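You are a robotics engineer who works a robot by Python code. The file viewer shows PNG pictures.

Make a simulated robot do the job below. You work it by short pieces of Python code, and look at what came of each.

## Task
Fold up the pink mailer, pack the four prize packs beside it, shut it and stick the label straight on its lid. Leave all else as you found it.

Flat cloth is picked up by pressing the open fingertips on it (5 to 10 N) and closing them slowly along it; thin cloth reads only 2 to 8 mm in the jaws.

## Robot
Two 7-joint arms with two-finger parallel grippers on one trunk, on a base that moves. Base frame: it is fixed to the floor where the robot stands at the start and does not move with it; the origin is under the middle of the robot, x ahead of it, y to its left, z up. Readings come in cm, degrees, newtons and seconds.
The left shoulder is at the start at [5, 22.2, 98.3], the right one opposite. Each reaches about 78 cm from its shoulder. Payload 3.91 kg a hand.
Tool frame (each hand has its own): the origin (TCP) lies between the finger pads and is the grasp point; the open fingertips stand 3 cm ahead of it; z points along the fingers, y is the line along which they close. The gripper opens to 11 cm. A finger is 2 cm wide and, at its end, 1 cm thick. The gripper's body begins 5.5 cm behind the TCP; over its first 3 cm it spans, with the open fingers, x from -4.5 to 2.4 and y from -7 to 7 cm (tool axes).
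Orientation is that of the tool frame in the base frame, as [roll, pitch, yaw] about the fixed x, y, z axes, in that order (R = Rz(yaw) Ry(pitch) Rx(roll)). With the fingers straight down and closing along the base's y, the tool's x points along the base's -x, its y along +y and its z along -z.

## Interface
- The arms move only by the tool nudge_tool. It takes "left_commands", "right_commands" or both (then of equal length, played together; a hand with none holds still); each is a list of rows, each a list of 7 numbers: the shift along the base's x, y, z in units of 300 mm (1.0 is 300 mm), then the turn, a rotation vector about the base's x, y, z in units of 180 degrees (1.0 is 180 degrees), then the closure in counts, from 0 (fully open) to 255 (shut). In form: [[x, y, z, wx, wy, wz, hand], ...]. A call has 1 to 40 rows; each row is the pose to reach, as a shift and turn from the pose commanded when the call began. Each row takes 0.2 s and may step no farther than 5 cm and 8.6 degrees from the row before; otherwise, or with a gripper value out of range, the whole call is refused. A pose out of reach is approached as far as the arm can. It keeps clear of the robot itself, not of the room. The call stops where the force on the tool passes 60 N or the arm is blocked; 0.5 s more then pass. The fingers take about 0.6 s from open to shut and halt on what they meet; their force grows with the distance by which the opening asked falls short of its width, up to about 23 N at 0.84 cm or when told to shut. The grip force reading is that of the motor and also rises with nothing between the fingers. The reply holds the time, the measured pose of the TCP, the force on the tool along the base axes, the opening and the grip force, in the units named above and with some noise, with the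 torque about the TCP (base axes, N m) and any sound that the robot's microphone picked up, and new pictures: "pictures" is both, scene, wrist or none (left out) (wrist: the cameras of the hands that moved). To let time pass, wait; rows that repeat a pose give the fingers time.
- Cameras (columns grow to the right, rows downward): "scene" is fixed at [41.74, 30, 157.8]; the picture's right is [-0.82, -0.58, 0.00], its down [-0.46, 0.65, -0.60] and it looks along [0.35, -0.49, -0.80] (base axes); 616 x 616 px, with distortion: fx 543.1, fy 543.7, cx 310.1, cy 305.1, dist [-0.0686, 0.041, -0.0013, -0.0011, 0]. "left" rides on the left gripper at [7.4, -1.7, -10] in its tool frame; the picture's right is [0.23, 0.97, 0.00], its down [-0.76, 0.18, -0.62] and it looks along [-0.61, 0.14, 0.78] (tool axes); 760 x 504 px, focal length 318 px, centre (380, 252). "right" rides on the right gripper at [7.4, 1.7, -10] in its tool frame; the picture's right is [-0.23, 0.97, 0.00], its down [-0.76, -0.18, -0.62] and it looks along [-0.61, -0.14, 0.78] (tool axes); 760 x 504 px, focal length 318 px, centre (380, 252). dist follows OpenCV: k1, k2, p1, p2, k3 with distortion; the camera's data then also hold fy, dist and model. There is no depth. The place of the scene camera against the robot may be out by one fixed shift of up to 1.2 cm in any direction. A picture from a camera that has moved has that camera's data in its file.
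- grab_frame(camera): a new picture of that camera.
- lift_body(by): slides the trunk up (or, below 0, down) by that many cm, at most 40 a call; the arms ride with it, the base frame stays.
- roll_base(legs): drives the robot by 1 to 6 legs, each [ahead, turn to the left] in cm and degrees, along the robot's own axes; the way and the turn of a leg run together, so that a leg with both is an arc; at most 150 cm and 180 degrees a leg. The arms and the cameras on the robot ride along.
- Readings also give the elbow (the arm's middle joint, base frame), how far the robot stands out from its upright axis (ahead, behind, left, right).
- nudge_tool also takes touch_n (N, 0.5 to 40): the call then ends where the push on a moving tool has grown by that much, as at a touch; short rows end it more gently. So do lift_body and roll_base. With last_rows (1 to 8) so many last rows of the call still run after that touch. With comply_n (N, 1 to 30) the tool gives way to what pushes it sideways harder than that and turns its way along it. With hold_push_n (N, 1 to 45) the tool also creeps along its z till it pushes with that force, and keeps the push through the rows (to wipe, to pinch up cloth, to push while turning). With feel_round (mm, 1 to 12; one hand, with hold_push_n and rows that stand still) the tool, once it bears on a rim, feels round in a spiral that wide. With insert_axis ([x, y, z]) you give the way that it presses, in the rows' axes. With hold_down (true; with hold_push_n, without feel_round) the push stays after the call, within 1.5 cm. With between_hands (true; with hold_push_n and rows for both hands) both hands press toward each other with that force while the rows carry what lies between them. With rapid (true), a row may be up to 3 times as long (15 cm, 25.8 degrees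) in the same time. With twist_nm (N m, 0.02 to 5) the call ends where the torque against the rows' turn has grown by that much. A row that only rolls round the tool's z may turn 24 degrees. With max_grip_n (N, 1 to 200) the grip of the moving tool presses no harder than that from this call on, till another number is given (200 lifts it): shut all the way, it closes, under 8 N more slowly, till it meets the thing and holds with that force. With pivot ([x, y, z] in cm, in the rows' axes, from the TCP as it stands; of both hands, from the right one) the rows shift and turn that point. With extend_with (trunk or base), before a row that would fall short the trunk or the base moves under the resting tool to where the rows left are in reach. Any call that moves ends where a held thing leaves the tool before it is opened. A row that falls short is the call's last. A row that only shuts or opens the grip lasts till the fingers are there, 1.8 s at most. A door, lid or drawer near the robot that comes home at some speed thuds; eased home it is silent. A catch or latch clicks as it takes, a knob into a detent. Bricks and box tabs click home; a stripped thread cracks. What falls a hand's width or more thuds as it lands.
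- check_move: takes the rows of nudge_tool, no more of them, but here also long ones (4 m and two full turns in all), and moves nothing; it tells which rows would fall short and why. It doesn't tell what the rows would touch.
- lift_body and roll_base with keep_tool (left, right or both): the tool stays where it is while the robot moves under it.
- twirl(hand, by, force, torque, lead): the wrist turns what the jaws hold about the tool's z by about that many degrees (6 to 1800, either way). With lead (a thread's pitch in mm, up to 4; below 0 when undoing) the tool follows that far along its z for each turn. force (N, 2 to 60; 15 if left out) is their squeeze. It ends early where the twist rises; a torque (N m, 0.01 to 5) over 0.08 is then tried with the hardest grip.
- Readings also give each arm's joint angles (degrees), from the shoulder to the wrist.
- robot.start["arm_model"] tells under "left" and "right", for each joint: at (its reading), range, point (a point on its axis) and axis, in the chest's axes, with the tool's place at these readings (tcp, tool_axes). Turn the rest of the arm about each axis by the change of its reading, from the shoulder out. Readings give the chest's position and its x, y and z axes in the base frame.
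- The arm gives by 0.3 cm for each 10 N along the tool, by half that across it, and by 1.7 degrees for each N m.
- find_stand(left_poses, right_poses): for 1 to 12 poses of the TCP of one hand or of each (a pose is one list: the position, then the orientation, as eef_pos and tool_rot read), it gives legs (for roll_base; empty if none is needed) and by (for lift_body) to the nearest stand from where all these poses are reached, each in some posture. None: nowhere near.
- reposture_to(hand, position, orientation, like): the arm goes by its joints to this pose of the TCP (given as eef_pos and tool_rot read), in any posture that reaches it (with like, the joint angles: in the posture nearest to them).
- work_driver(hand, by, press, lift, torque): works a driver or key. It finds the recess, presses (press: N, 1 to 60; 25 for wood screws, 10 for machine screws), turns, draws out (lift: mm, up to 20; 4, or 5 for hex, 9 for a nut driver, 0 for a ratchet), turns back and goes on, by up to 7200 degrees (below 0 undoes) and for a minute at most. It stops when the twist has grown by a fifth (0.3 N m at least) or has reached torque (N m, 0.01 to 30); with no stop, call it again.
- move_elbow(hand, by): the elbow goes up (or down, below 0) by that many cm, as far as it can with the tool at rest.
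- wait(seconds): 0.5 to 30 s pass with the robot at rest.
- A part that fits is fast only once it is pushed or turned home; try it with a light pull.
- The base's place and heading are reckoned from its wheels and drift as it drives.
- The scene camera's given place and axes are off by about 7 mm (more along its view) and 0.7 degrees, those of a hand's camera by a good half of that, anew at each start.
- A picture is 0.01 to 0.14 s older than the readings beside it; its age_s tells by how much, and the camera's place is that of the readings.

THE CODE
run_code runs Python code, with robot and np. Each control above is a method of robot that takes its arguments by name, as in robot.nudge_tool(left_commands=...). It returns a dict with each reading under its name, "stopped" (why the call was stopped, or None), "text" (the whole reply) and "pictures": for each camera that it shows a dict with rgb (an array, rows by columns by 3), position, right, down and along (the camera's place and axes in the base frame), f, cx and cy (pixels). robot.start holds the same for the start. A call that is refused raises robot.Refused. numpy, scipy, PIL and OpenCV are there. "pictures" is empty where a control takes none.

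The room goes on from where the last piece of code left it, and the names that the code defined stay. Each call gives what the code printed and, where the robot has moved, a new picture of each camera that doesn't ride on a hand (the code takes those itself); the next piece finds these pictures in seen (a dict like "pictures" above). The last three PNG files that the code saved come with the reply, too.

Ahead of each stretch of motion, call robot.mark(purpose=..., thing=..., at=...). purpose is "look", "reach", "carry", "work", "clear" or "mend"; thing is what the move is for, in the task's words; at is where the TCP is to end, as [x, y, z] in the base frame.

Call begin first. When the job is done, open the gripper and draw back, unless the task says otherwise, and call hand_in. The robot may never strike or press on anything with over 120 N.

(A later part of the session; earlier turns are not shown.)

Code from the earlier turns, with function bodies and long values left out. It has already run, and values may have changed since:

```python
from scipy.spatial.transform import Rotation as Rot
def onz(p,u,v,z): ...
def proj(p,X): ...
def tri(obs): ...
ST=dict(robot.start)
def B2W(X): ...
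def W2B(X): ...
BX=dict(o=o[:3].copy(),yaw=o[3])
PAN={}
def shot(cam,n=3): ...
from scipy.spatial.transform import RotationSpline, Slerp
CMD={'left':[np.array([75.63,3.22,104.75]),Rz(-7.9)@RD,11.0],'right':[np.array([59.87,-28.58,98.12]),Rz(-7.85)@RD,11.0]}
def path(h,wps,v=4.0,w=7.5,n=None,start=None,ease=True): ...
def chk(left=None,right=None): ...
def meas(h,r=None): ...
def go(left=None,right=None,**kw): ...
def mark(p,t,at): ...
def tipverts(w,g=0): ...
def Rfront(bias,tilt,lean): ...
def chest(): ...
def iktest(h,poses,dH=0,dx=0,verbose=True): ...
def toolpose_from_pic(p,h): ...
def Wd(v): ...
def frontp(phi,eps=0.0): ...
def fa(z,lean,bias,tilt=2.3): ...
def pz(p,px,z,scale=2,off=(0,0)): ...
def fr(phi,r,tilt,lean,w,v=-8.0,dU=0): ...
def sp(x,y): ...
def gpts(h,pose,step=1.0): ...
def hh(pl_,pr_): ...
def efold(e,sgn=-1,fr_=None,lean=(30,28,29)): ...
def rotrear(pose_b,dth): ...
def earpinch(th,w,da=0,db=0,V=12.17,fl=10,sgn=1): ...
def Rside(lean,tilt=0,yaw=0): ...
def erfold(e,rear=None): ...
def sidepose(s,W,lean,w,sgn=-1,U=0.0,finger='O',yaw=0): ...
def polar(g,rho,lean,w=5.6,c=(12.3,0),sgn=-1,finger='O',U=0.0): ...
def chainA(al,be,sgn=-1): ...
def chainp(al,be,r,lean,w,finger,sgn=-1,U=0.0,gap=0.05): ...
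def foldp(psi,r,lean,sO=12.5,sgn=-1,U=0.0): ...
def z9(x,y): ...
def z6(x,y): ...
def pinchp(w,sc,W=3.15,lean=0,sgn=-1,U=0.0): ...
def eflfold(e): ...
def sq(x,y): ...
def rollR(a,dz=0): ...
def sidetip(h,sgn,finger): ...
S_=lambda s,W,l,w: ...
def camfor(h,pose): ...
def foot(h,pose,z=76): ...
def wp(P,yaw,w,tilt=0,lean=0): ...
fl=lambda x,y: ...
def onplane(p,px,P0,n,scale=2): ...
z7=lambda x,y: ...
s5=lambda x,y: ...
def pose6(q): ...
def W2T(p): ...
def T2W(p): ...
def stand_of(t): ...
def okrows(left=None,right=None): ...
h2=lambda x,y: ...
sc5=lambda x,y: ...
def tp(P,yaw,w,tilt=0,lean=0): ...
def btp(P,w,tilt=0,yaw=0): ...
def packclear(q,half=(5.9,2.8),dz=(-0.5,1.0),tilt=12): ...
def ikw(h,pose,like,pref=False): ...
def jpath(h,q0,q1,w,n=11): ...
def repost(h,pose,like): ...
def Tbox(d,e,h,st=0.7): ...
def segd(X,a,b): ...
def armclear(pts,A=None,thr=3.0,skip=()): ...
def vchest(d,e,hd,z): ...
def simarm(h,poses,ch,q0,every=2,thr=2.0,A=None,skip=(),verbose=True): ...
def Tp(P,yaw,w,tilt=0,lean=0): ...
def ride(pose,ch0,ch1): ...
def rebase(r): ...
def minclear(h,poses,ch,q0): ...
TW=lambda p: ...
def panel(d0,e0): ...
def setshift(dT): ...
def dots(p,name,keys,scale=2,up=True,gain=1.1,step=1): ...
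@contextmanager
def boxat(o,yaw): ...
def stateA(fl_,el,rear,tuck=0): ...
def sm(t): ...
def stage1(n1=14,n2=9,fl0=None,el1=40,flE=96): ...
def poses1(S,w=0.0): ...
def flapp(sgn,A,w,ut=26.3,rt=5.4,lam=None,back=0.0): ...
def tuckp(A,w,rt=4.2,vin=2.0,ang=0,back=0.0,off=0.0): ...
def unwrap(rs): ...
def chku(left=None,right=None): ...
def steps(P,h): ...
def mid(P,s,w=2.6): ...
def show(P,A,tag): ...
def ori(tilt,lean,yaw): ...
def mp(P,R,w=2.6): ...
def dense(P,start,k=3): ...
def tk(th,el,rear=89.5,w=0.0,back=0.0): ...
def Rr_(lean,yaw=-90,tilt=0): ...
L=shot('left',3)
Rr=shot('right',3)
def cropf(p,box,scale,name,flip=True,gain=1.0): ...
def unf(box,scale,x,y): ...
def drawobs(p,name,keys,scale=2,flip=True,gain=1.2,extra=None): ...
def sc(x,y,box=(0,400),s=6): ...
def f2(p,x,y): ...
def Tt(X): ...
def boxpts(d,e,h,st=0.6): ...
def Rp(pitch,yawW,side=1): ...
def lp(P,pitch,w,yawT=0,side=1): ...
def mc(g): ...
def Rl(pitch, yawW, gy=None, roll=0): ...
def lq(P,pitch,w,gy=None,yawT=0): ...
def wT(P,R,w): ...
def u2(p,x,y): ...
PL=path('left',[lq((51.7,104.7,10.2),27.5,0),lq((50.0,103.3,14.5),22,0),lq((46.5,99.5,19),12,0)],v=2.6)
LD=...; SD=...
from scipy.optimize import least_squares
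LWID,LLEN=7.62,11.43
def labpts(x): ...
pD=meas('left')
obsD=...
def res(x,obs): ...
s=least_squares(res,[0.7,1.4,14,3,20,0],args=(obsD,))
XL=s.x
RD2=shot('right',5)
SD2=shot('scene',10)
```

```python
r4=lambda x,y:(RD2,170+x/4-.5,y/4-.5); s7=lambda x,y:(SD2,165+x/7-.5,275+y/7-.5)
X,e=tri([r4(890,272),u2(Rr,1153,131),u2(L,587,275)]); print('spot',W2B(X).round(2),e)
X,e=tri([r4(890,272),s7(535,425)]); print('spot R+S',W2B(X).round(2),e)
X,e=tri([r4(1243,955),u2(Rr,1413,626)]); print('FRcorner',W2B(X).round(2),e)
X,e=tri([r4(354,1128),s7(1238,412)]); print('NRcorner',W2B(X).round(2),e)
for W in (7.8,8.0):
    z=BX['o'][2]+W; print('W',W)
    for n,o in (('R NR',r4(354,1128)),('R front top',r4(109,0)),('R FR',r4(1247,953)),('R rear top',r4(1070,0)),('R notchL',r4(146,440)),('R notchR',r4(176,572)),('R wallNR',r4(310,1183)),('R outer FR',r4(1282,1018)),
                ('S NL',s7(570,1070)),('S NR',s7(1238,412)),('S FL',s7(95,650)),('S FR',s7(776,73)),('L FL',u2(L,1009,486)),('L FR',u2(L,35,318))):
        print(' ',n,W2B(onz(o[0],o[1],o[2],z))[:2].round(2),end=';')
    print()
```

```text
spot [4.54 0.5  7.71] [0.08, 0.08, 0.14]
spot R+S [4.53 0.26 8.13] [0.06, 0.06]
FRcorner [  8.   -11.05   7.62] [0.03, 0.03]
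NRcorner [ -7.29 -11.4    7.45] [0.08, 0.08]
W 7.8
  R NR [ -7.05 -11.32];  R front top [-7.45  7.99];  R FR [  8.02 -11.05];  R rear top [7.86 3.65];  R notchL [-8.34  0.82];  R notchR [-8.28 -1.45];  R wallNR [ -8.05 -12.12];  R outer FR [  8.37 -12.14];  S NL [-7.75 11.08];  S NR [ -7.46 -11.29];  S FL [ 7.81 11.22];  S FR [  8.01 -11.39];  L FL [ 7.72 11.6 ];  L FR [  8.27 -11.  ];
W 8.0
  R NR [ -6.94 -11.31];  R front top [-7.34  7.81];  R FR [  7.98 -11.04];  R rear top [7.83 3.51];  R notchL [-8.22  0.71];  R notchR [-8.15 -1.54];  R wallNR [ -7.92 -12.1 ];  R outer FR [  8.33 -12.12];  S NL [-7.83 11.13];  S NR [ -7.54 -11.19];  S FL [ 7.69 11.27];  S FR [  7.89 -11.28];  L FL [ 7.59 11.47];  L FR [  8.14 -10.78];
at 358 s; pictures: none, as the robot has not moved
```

```python
BX['o']=B2W(np.array([0.05,0.05,0.])); BX['yaw']=-5.1; LIDW=7.75
GYh=13.85; LT=3.2; LM=LLEN-LT
P_=labpts(XL); HT=(P_['HL']+P_['HR'])/2
def hp(H,pitch,w=0,dyaw=0):
    R=Rl(pitch,BX['yaw']+dyaw,GYh); return (B2W(np.array(H,float))-R@HT,R,w)
UF=0.05+LLEN/2; VL=-1.8
hov=hp((UF-LM*np.cos(np.radians(30)),VL,LIDW+1.6+LM*0.5),14)
PL=path('left',[hp((8,17,19.2),12),hp((0.8,4,16.5),13),hov],v=3.6)
q=simarm('left',PL,chest(),ST['left_joint angles'],every=2,thr=3,skip=tuple(PAN))
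print([W2B(p+R@(P_['FL']+P_['FR'])/2).round(1).tolist() for p,R,w in PL])
print(min(hh(a,tuple(CMD['right'])) for a in PL))
if chk(PL):
    mark('carry','label',PL[-1][0]); r=go(PL)
    LE=shot('left',4); RE=shot('right',5); SE=shot('scene',8)
    cropf(LE,(0,0,760,504),2,'l.png',flip=False,gain=1.2); cropf(RE,(170,0,510,310),4,'r.png',flip=False,gain=0.9); cropf(SE,(165,275,360,460),7,'s.png',flip=False,gain=1.0)
```

```text
0 tip [45.4 98.4 19.1] [88, 44, -118, 94, -6, -61, 24] 0.0 elb [  6. 111.  38.] D 43.0  | 
2 tip [41.  93.8 19.6] [88, 42, -117, 105, -5, -75, 23] 0.0 elb [  7. 110.  38.] D 38.8  | 
4 tip [36.8 88.5 19.7] [86, 36, -116, 112, -3, -89, 22] 0.0 elb [  9. 107.  37.] D 35.9  | 
6 tip [33.2 82.9 19.4] [83, 27, -114, 115, -1, -102, 22] 0.0 elb [ 11. 103.  35.] D 34.8  | 
8 tip [30.3 76.8 18.1] [78, 15, -113, 112, 1, -111, 23] 0.0 elb [13. 97. 33.] D 36.1  | 
10 tip [27.9 70.8 16.2] [90, -6, -127, 104, 25, -112, 44] 0.0 elb [14. 87. 38.] D 39.1  | 
12 tip [26.8 67.  14. ] [85, -13, -127, 96, 25, -112, 43] 0.0 elb [13. 83. 36.] D 42.0  | 
[[26.0, 28.3, 14.7], [23.8, 26.4, 15.0], [21.3, 24.1, 15.2], [19.0, 21.7, 15.3], [16.9, 19.2, 15.3], [14.9, 16.6, 15.3], [13.0, 13.8, 15.0], [11.3, 10.8, 14.4], [9.7, 7.8, 13.6], [8.3, 4.8, 12.7], [7.0, 2.0, 11.6], [6.1, -0.5, 10.1], [5.7, -1.8, 9.3]]
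(5.9, 'body')
check: every row is in reach
t 361.1 stopped: None | chest [27.25, 3.3, 115.73] | ["left joints allow a turn about the tool's z of: [230.0, -190.0]", 'stops so far: 2, the hardest at 74 N']
left B [-5.71 -2.96 14.65] err [-0.01  0.14  0.02] [ 0.2 -0.2  0.2] F [ 0.3 -0.4  0.3] T [ 0.01 -0.03 -0.01] open 0.06 13.5 q [76, -7, -119, 96, 11, -115, 32]
right B [  2.24 -10.25  15.94] err [-0.04  0.1   0.01] [0.  0.1 0.2] F [-0.5 -0.3  0. ] T [-0.01 -0.01  0.  ] open 0.0 17.4 q [90, 37, -106, 80, -54, 53, -63]
at 361 s; pictures: scene, l.png, r.png, s.png
```

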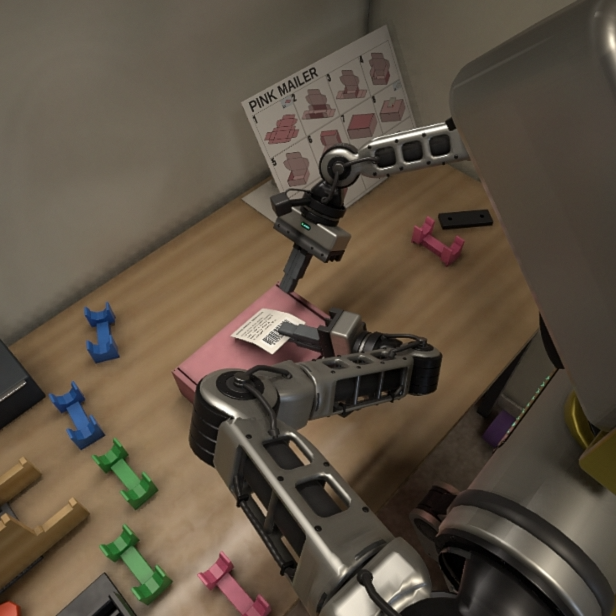

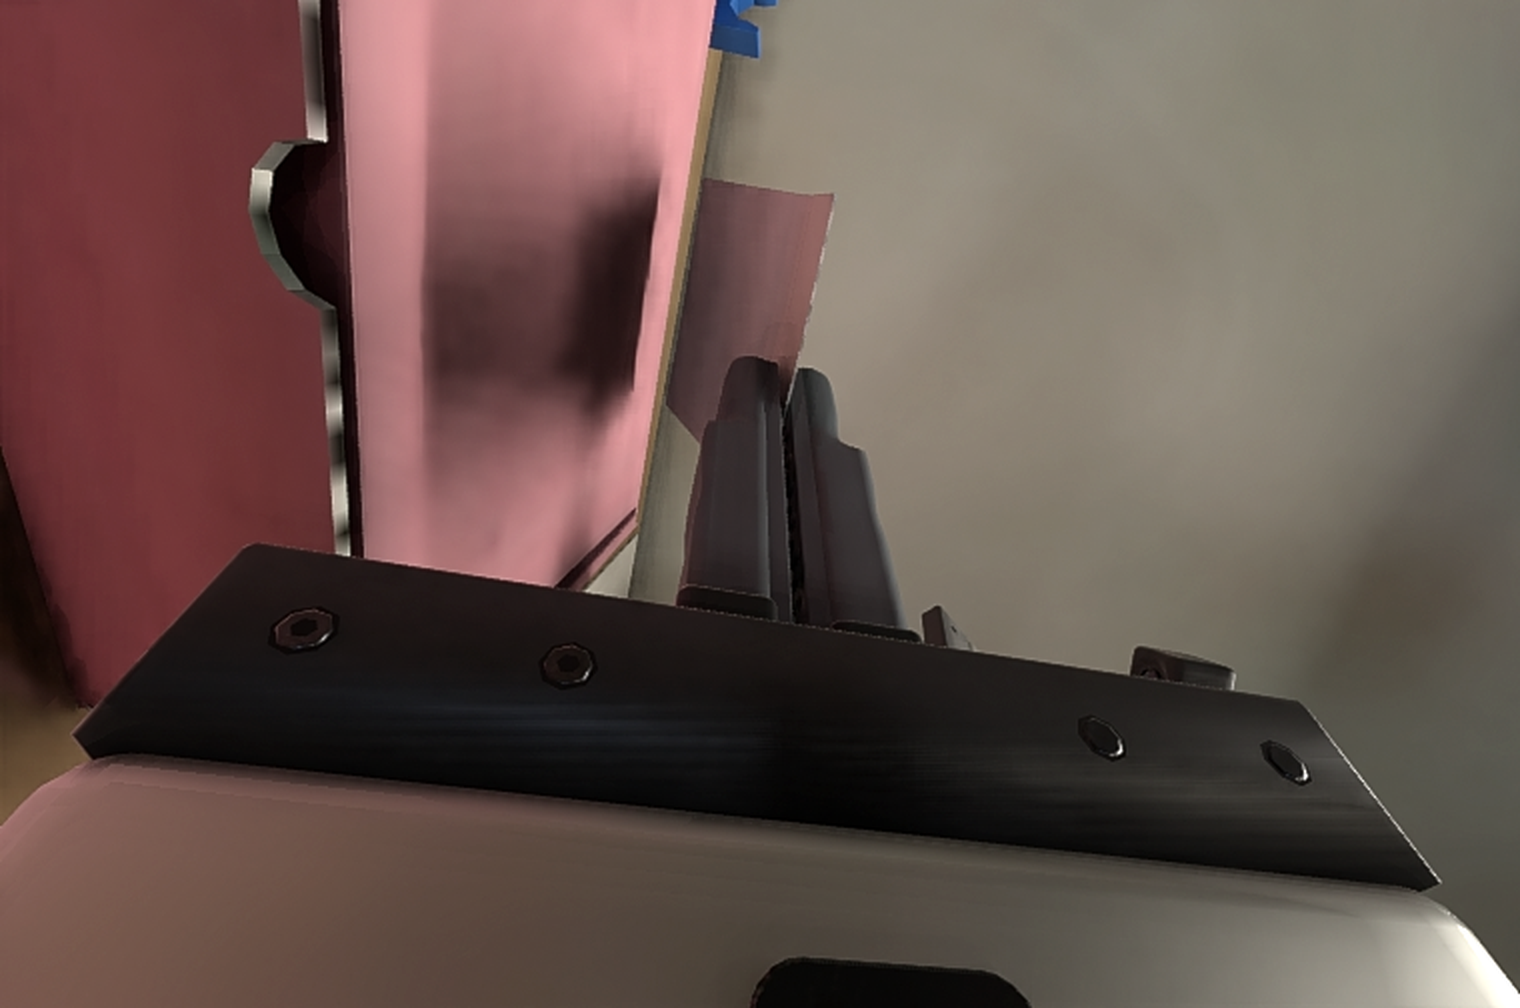

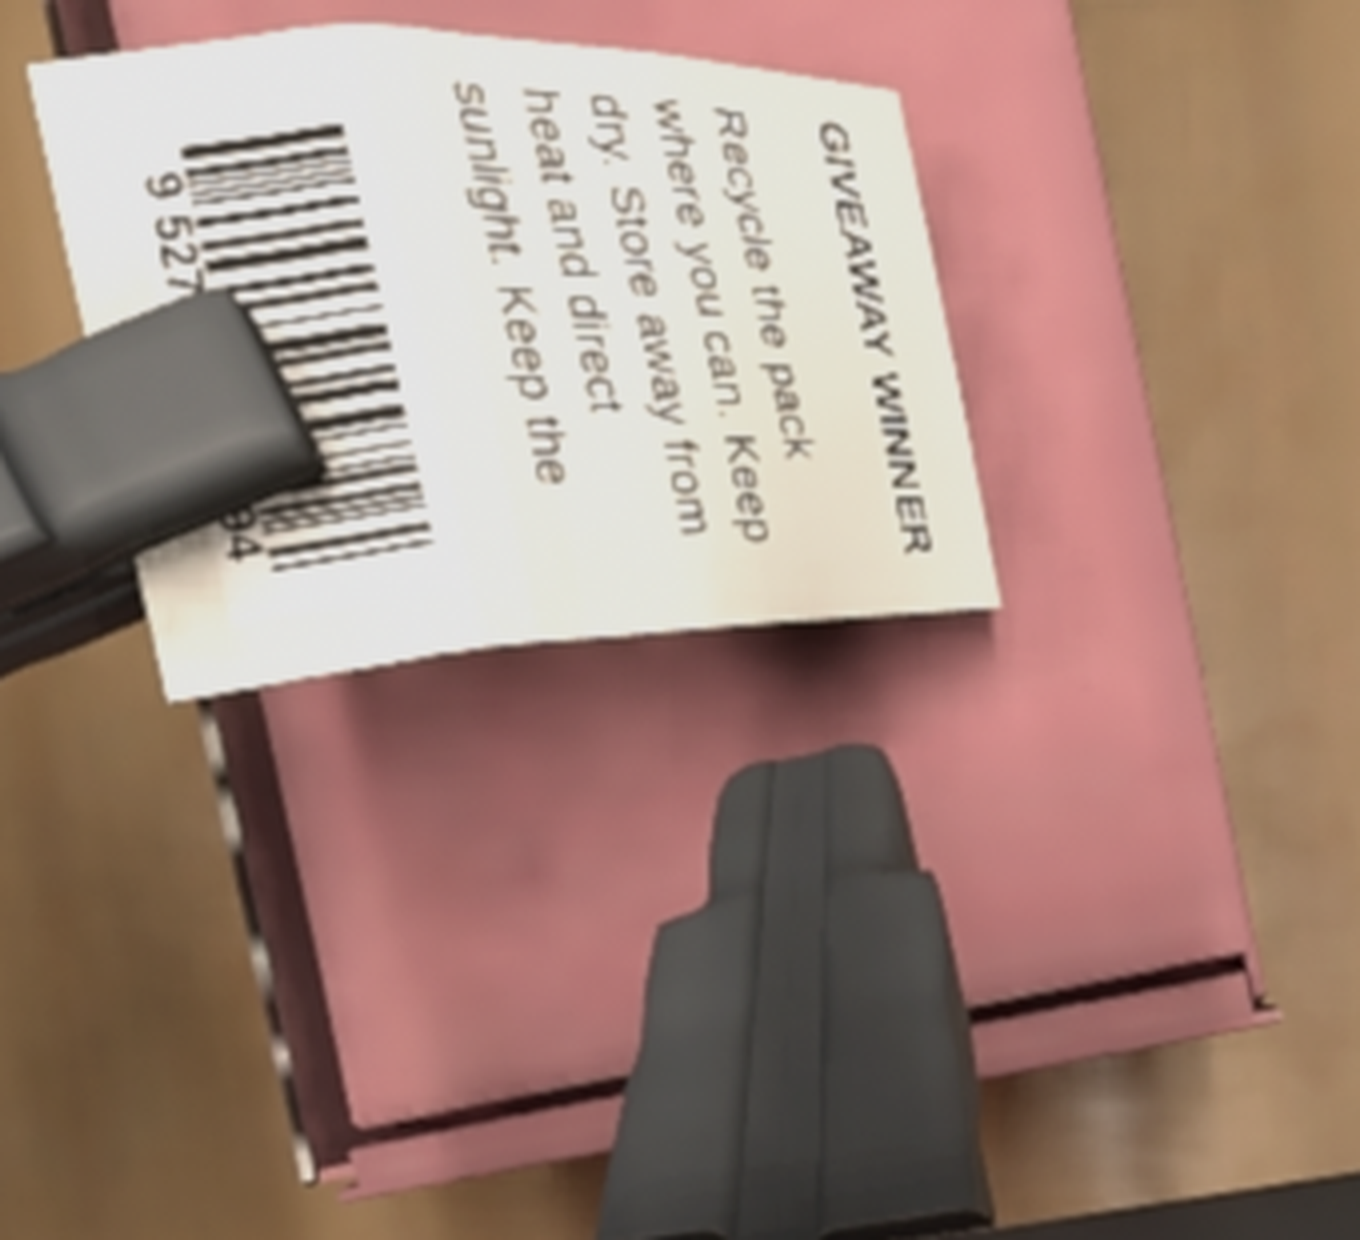

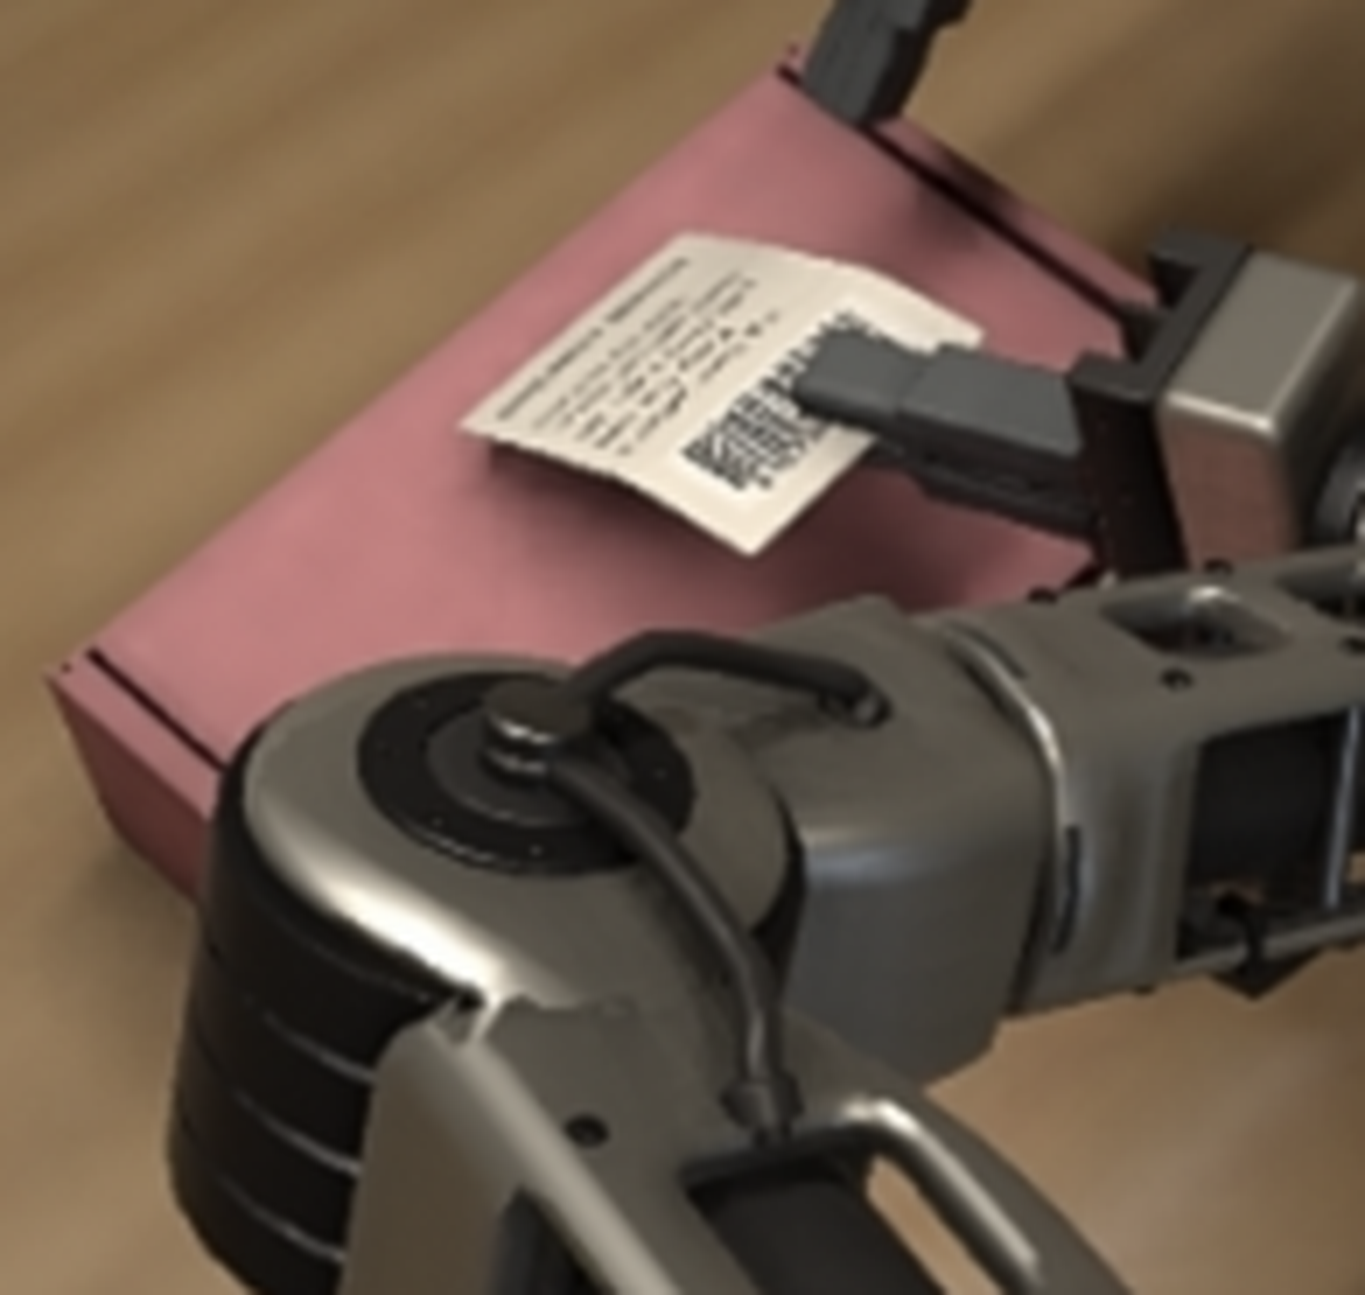

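```python
r4=lambda p,x,y:(p,170+x/4-.5,y/4-.5); s7=lambda p,x,y:(p,165+x/7-.5,275+y/7-.5)
cR_=dict(NL=(26,65),NR=(169,702),HL=(365,22),HR=(460,650),FL=(897,92),FR=(1001,607))
cS_=dict(FL=(457,429),FR=(685,234),HL=(640,490),HR=(850,264),NL=(751,556),NR=(985,334))
cL_=dict(NL=(834,194),HL=(808,194),FL=(703,179),FR=(667,405))
pE=meas('left'); Q={}
for k in cR_:
    o=[r4(RE,*cR_[k]),s7(SE,*cS_[k])]+([u2(LE,*cL_[k])] if k in cL_ else [])
    X,e=tri(o); Q[k]=X
    print(k,W2B(X).round(2),e,'| R+L',W2B(tri([o[0],o[2]])[0]).round(2) if len(o)>2 else '','| R+S',W2B(tri(o[:2])[0]).round(2),'| model',W2B(pE[0]+pE[1]@P_[k]).round(2),'tool',((X-pE[0])@pE[1]).round(2))
def yawof(pic,a,b,Wa,Wb=None):
    A=W2B(onz(pic,a[1],a[2],BX['o'][2]+Wa)); B=W2B(onz(pic,b[1],b[2],BX['o'][2]+(Wb or Wa))); d=A-B
    return round(float(np.degrees(np.arctan2(-d[0],d[1]))),2),round(float(np.linalg.norm(d)),2)
print('R far',yawof(RE,r4(RE,*cR_['FL']),r4(RE,*cR_['FR']),9.3),'R near',yawof(RE,r4(RE,*cR_['NL']),r4(RE,*cR_['NR']),14.2))
print('R lid front',yawof(RD2,r4(RD2,109,0),r4(RD2,354,1128),7.75),'rear',yawof(RD2,r4(RD2,1070,0),r4(RD2,1247,953),7.75))
print('S far',yawof(SE,s7(SE,*cS_['FL']),s7(SE,*cS_['FR']),9.3),'S near',yawof(SE,s7(SE,*cS_['NL']),s7(SE,*cS_['NR']),14.2))
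print('S lid front',yawof(SE,s7(SE,570,1070),s7(SE,1238,412),7.75),'rear',yawof(SE,s7(SE,95,650),s7(SE,776,73),7.75))
```

```text
NL [-4.8   1.87 14.26] [0.06, 0.08, 0.03] | R+L [-4.86  1.84 14.26] | R+S [-4.81  1.89 14.26] | model [-4.55  2.19 14.3 ] tool [ 4.45 -0.17  2.13]
NR [-4.73 -5.63 14.31] [0.03, 0.03] | R+L  | R+S [-4.73 -5.63 14.31] | model [-4.5  -5.43 14.26] tool [-2.84 -0.09  0.36]
HL [-1.2   1.91 13.32] [0.09, 0.1, 0.07] | R+L [-1.09  1.9  13.35] | R+S [-1.19  1.92 13.22] | model [-1.4   2.21 13.52] tool [ 3.58 -0.23  5.76]
HR [-1.12 -5.51 13.86] [0.3, 0.3] | R+L  | R+S [-1.12 -5.51 13.86] | model [-1.35 -5.41 13.49] tool [-3.61  0.34  3.89]
FL [5.07 1.94 9.32] [0.06, 0.09, 0.04] | R+L [5.01 1.95 9.29] | R+S [5.07 1.92 9.39] | model [5.66 2.28 9.38] tool [ 1.88 -2.61 12.59]
FR [ 5.07 -5.55  9.32] [0.01, 0.08, 0.08] | R+L [ 5.08 -5.51  9.28] | R+S [ 5.05 -5.59  9.43] | model [ 5.71 -5.34  9.35] tool [-5.38 -2.59 10.76]
R far (0.38, 7.48) R near (0.6, 7.51)
R lid front (0.29, 19.36) rear (-0.28, 14.74)
S far (-0.57, 7.56) S near (0.44, 7.58)
S lid front (-0.15, 22.39) rear (-0.38, 22.62)
at 361 s; pictures: none, as the robot has not moved
```

```python
LIDW=7.72; LM=7.48; UF=5.72; GYh=14.0
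HT=np.array([-0.02,-0.12,4.87])
print('hinge now',W2B(CMD['left'][0]+CMD['left'][1]@HT).round(2))
VL=-1.85
def arc(a,p,dz=0): return hp((UF-LM*np.cos(np.radians(a)),VL,LIDW+0.05+dz+LM*np.sin(np.radians(a))),p)
PL=[arc(32.5,14.3,1.1),arc(32.5,14.8,0.35),arc(29,16.5),arc(23,19),arc(17,22),arc(11,25),arc(6,27.5),arc(2.5,29.3),arc(0.9,30)]
print(steps(PL,'left'))
q=simarm('left',PL,chest(),ST['left_joint angles'],every=2,thr=1.5,skip=('lid','dustL','dustR','tuck'))
RL=25; DROP=0.94*np.sin(np.radians(RL))
def rp(U,V,dW,w=0): return mp((U,V+0.94*np.cos(np.radians(RL)),LIDW+0.06+DROP+dW),Rr_(RL),w)
PRr=path('right',[mp((2.4,-5.0,13.2),Rr_(31),0),rp(2.2,VL,2.2)],n=len(PL))
print(len(PRr),min(hh(a,b) for a,b in zip(PL,PRr)),hh(PL[-1],rp(2.2,VL,-0.5)))
p,R,w=PL[-1]; print('low corners',[W2B(p+R@np.array([x,-0.97,3])).round(2) for x in (-.95,.95)],[W2B(p+R@np.array([x,-1.55,0.3])).round(2) for x in (-1,1)],[W2B(p+R@np.array([x,-5.6,-5.5])).round(2) for x in (-4.5,2.4)])
if chk(PL,PRr):
    mark('carry','label',PL[-1][0]); r=go(PL,PRr)
    LF=shot('left',4); RF=shot('right',5); SF=shot('scene',8)
    cropf(LF,(0,0,760,504),2,'l.png',flip=False,gain=1.2); cropf(RF,(0,0,760,504),2,'r.png',flip=False,gain=0.9); cropf(SF,(165,275,360,460),7,'s.png',flip=False,gain=1.0)
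```

```text
hinge now [-1.14 -1.96 13.37]
(np.float64(0.73), np.float64(3.0))
0 tip [27.4 67.1 13.5] [82, -11, -125, 95, 21, -112, 40] 0.0 elb [13. 84. 34.] D 42.5  | 
2 tip [27.2 67.1 12.1] [81, -11, -125, 94, 22, -110, 40] 0.0 elb [13. 84. 34.] D 42.8  | 
4 tip [26.6 67.1 10.8] [80, -10, -123, 95, 24, -108, 38] 0.0 elb [13. 85. 34.] D 42.6  | 
6 tip [26.4 67.1  9.6] [80, -8, -121, 95, 27, -105, 35] 0.0 elb [13. 85. 33.] D 42.6  | 
8 tip [26.4 67.1  9. ] [79, -8, -120, 94, 29, -103, 34] 0.0 elb [13. 86. 33.] D 42.7  | 
9 (3.3, 'body') (3.3, 'body')
low corners [array([-3.56, -3.2 ,  7.95]), array([-3.96, -1.36,  8.18])] [array([-6.11, -3.91,  8.75]), array([-6.53, -1.97,  8.99])] [array([-12.27,  -8.71,   7.63]), array([-13.72,  -2.01,   8.47])]
check: every row is in reach
t 363.5 stopped: None | chest [27.25, 3.22, 115.7] | ["left joints allow a turn about the tool's z of: [220.0, -190.0]", "right joints allow a turn about the tool's z of: [240.0, -120.0]", 'stops so far: 2, the hardest at 74 N']
left B [-5.71 -2.86 10.42] err [0.07 0.12 0.05] [-0.2 -0.2  0.1] F [ 0.2  0.5 -0.1] T [ 0.02 -0.01  0.01] open 0.06 14.0 q [73, -4, -114, 94, 20, -106, 27]
right B [ 2.34 -2.16 13.17] err [0.12 0.1  0.06] [ 0.2  0.2 -0.2] F [-0.3 -0.  -0.1] T [ 0.01  0.01 -0.01] open 0.0 17.9 q [92, 20, -112, 75, -62, 52, -48]
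at 363 s; pictures: scene, l.png, r.png, s.png
```

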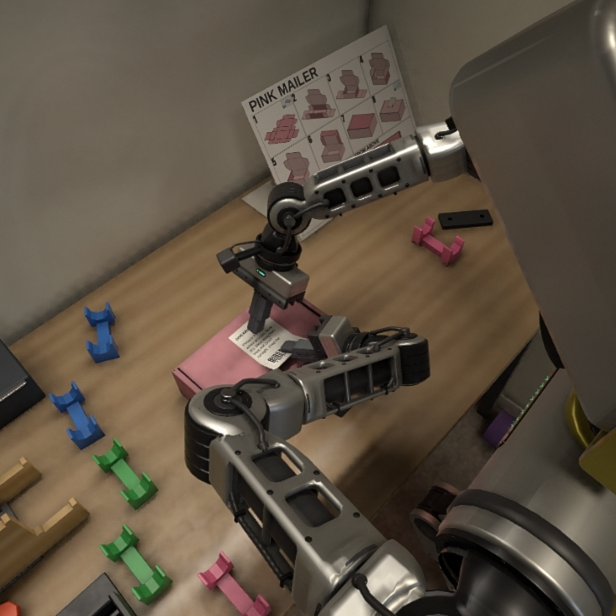

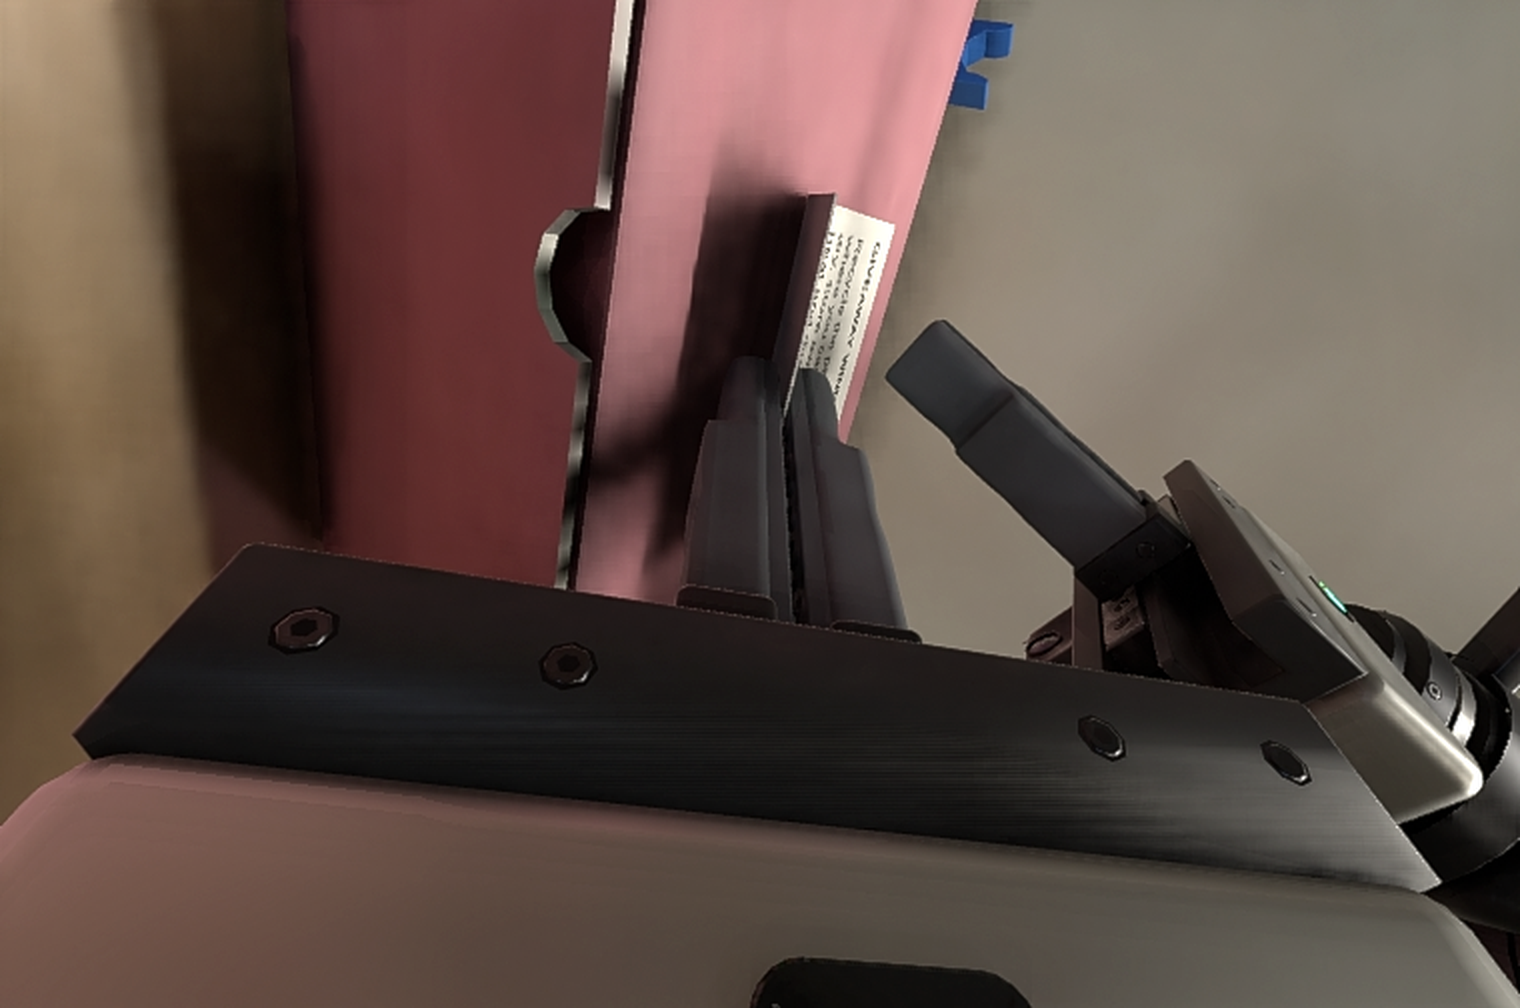

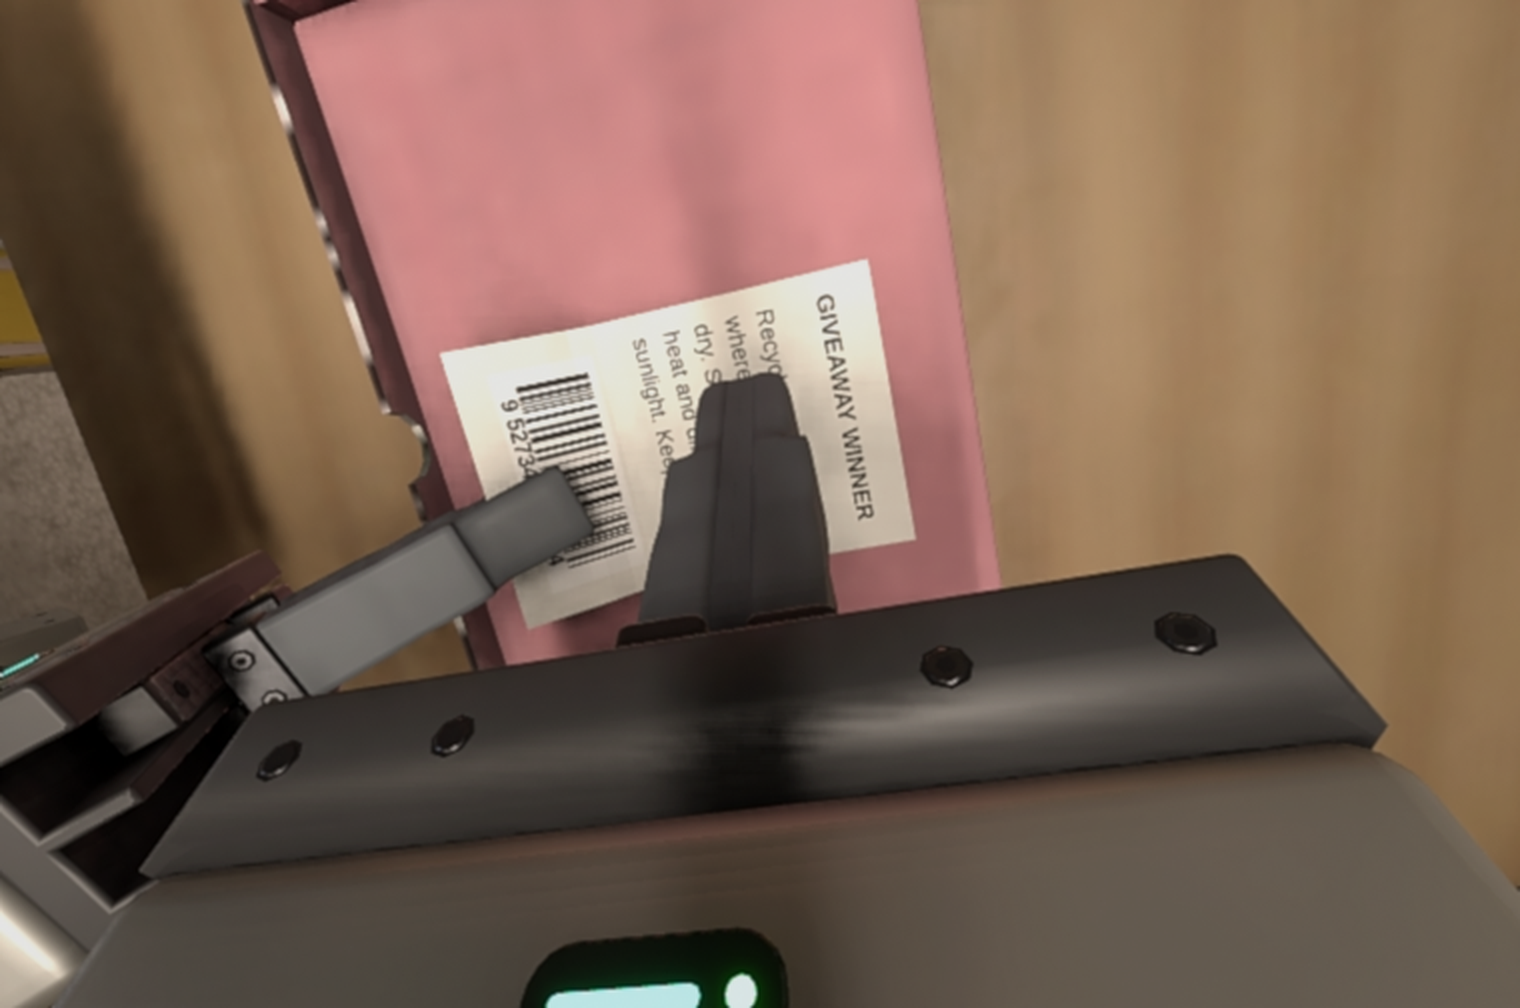

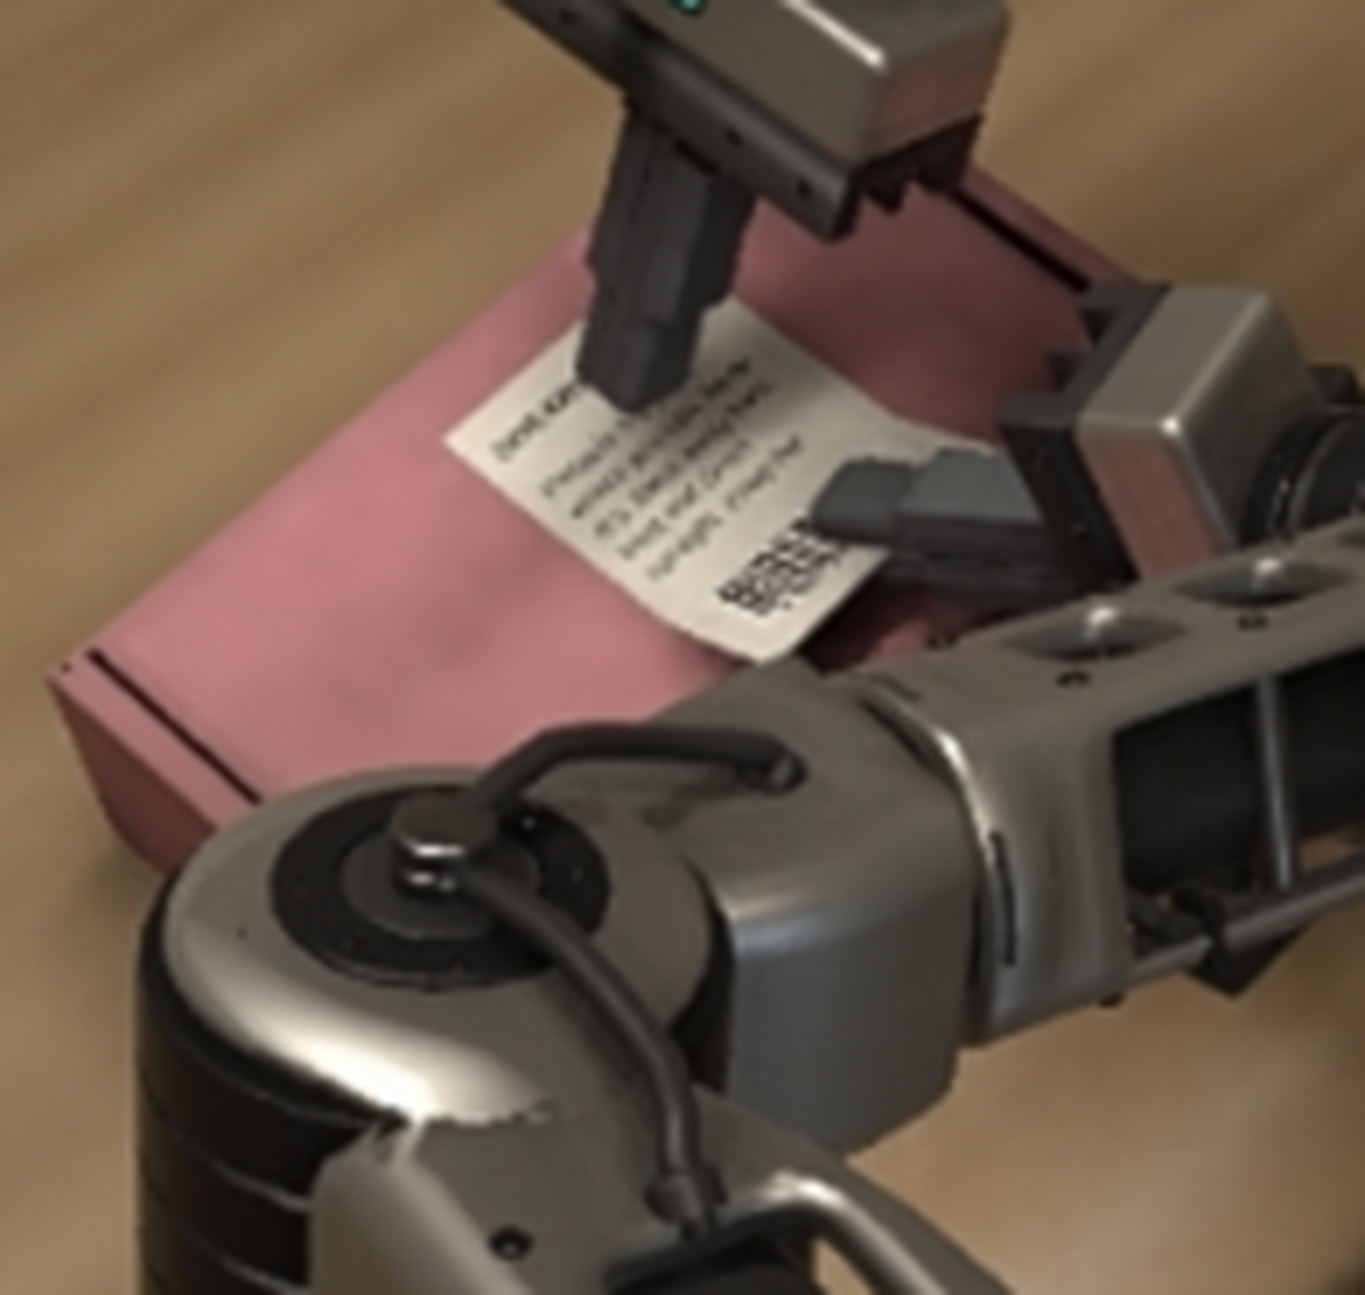

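```python
z=BX['o'][2]+7.78
for n,v in (('FL',(867,260)),('FR',(916,540)),('HL',(590,324)),('rear a',(917,0)),('rear b',(1000,588)),('front a',(296,22)),('front b',(507,662))): print(n,W2B(onz(*u2(RF,*v),z))[:2].round(2),end='; ')
a=yawof(RF,u2(RF,867,260),u2(RF,916,540),7.78)[0]; b=yawof(RF,u2(RF,917,0),u2(RF,1000,588),7.75)[0]; c_=yawof(RF,u2(RF,296,22),u2(RF,507,662),7.75)[0]
print('\nlabel',a,'lid',b,c_)
if abs(a-(b+c_)/2)<1.2:
    PRr=[rp(2.6,VL,1.2),rp(2.9,VL,0.4),rp(3.0,VL,-0.05),rp(3.0,VL,-0.3),rp(3.0,VL,-0.45),rp(3.0,VL,-0.45),rp(3.0,VL,-0.45)]
    mark('work','label',PRr[-1][0]); r=go(None,PRr); print(r['text'][-600:])
    LG=shot('left',3); cropf(LG,(250,50,550,280),4,'l.png',flip=False,gain=1.4)
```

```text
FL [5.69 1.95]; FR [ 5.77 -5.61]; HL [-1.84  1.97]; rear a [7.76 7.29]; rear b [ 7.83 -7.41]; front a [-7.36 10.7 ]; front b [-7.24 -7.33]; 
label 0.63 lid 0.3 0.36
t 365.0 stopped: None | chest [27.02, 3.37, 115.74] | ["right joints allow a turn about the tool's z of: [240.0, -120.0]", 'stops so far: 2, the hardest at 74 N']
left B [-5.72 -2.86 10.25] err [ 0.06  0.12 -0.12] [0.1 0.3 0.2] F [ 2.  -0.  -1.5] T [-0.03  0.07  0.06] open 0.06 14.2 q [73, -4, -114, 94, 20, -106, 27]
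right B [ 2.92 -2.15 11.12] err [-0.08  0.11  0.67] [ 0.1 -0.1 -0. ] F [-4.3 -0.6 11.1] T [0.01 0.12 0.  ] open 0.0 18.0 q [89, 19, -112, 70, -63, 51, -50]
ist_force: [-4.3, -0.2, 11.1]
right_mean force: [-4.37, -0.67, 11.34]
right_ft_torque: [0.02, 0.12, 0.0]
right_opening: 0.0
right_gripper_force: 18.0
right_joint angles: [88.9, 18.6, -111.6, 70.5, -62.8, 51.1, -50.4]
right_elbow: [57.57, -30.21, 114.52]
right joints allow a turn about the tool's z of: [240.0, -120.0]
trunk travel left (down, up): [-40.0, 8.2]
robot x, y, heading: [27.2, 3.52, -6.3]
stands out: [57.9, 29.3, 29.3, 37.2]
chest position: [27.02, 3.37, 115.74]
chest axes: [[0.9946, -0.1041, 0.0011], [0.1041, 0.9946, 0.0001], [-0.0011, 0.0, 1.0]]
stops so far: 2, the hardest at 74 N
at 365 s; pictures: scene, l.png
```

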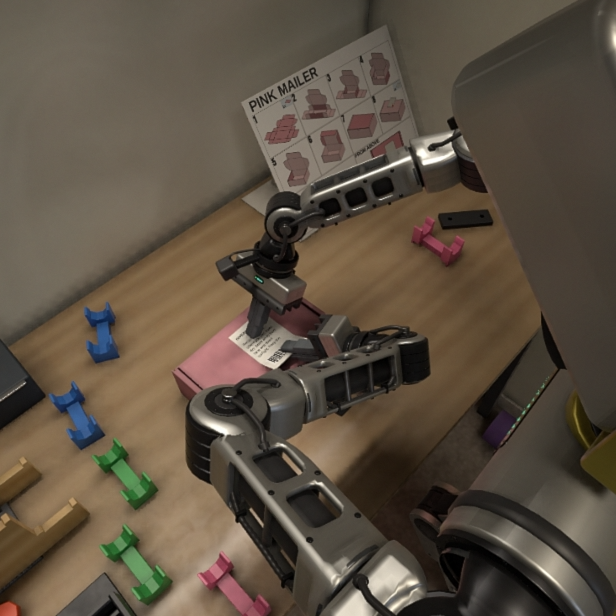

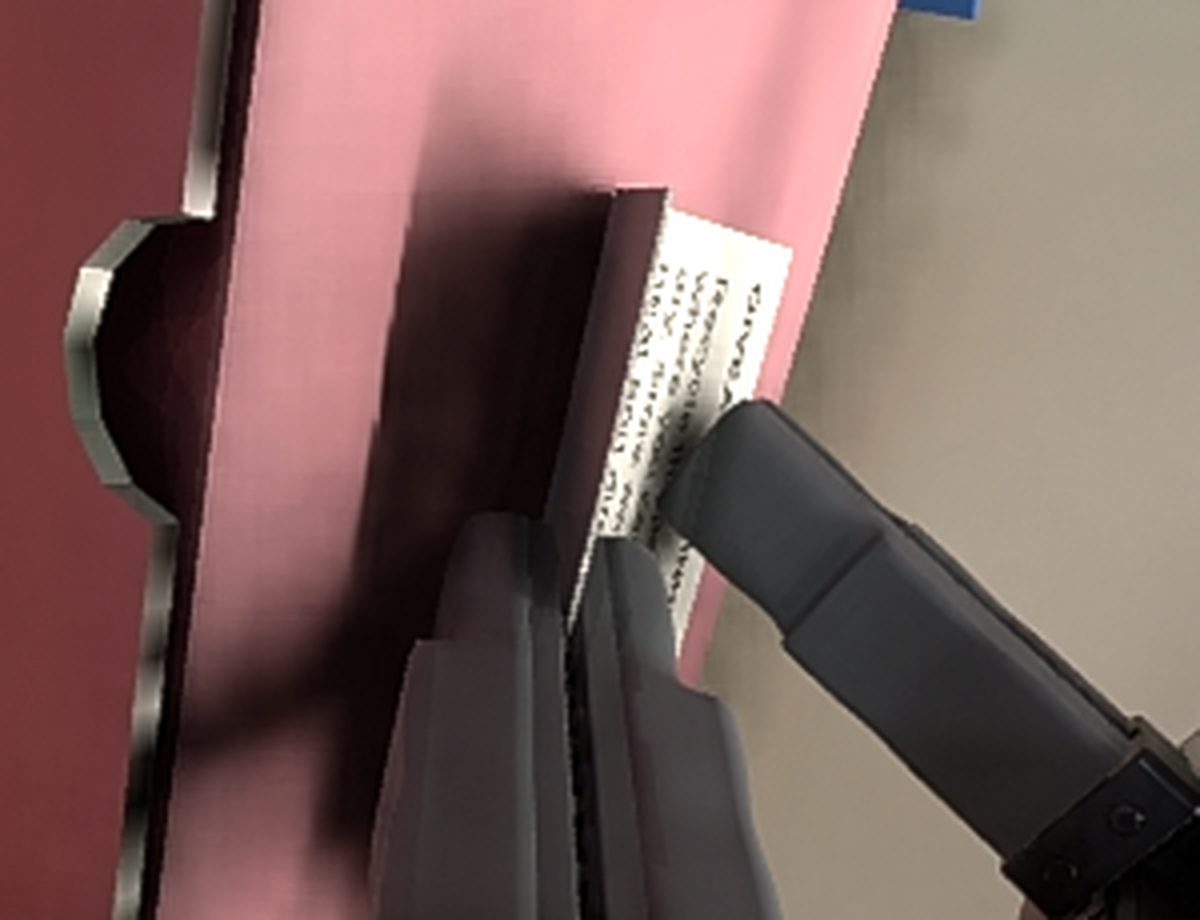

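```python
c=tuple(CMD['left']); y=c[1][:,1]; zt=c[1][:,2]
rel=[(c[0]+y*0.25,c[1],0.5),(c[0]+y*0.5,c[1],1.0),(c[0]+y*0.55,c[1],1.0),(c[0]+y*0.5-zt*0.8,c[1],1.0),(c[0]+y*0.4-zt*2.2,c[1],1.0)]
Rend=Rl(42,BX['yaw']-22,GYh)
Sl=Slerp([0,1],Rot.from_matrix([c[1],Rend]))
out=path('left',[(c[0]+y*0.8-zt*4.2,Sl(0.08).as_matrix(),1.6),mp((-9,7,17.5),Sl(0.6).as_matrix(),7),mp((-9,18,21),Rend,11)],start=rel[-1],v=3.8,ease=False)
e_=out[-1]; out=out[:-1]+dense([e_],out[-2],2)
PL=rel+out
print(steps(PL,'left'),len(PL))
q=simarm('left',PL,chest(),ST['left_joint angles'],every=2,thr=1.5,skip=('lid','dustL','dustR','tuck'))
print([round(min(W2B(p+R@np.array([x,-w/2-0.92,3]))[2] for x in (-.95,.95)),2) for p,R,w in PL])
print(min(hh(a,tuple(CMD['right'])) for a in PL),[hh(PL[-1],rp(-4.5,v,-0.4)) for v in (-4.5,1)])
if chk(PL):
    mark('clear','label',PL[-1][0]); r=go(PL,max_grip_n=200)
    LH=shot('left',3); RH=shot('right',4); SH=shot('scene',8)
    cropf(LH,(0,0,760,504),2,'l.png',flip=False,gain=1.1); cropf(RH,(0,0,760,504),2,'r.png',flip=False,gain=0.9); cropf(SH,(165,275,360,460),7,'s.png',flip=False,gain=1.0)
```

```text
(np.float64(4.03), np.float64(3.4)) 14
0 tip [26.5 67.1  9.2] [73, -4, -114, 94, 20, -106, 27] 0.0 elb [13. 87. 31.] D 42.8  | 
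2 tip [26.7 67.1  9.5] [74, -4, -114, 94, 21, -106, 26] 0.0 elb [13. 87. 31.] D 42.8  | 
4 tip [24.8 66.5 10.4] [74, -5, -113, 97, 21, -110, 27] 0.0 elb [13. 87. 31.] D 41.8  | 
6 tip [22.1 67.9 14.1] [79, 0, -111, 112, 26, -112, 25] 0.0 elb [14. 89. 34.] D 36.1  | 
8 tip [20.4 74.8 17.1] [86, 16, -111, 132, 27, -109, 22] 0.0 elb [13. 98. 37.] D 27.7  | 
10 tip [19.7 80.8 19.3] [96, 31, -114, 141, 31, -97, 16] 1.0 elb [ 10. 105.  42.] D 23.3  | 
12 tip [19.6 85.5 20.7] [120, 36, -133, 141, 39, -73, 16] 2.9 elb [  6. 108.  51.] D 23.3  | 
13 tip [19.7 87.1 21.1] [131, 37, -144, 141, 39, -61, 16] 3.1 elb [  3. 108.  55.] D 23.3  | 
[np.float64(8.0), np.float64(8.0), np.float64(8.04), np.float64(8.39), np.float64(8.98), np.float64(10.52), np.float64(11.69), np.float64(12.66), np.float64(13.5), np.float64(14.27), np.float64(14.96), np.float64(15.58), np.float64(15.82), np.float64(16.08)]
(3.4, 'body') [(15.3, 'cam'), (10.0, 'cam')]
check: left hand would fall short: row 12, 13, 14 (row 12: joint 4 at its end (1 is at the shoulder); short by 3.4 cm and 3.0 degrees; the last pose is in reach with the trunk moved by -20.0 cm; with extend_with the robot looks for a place from which the rows are in reach)
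at 365 s; pictures: scene
```

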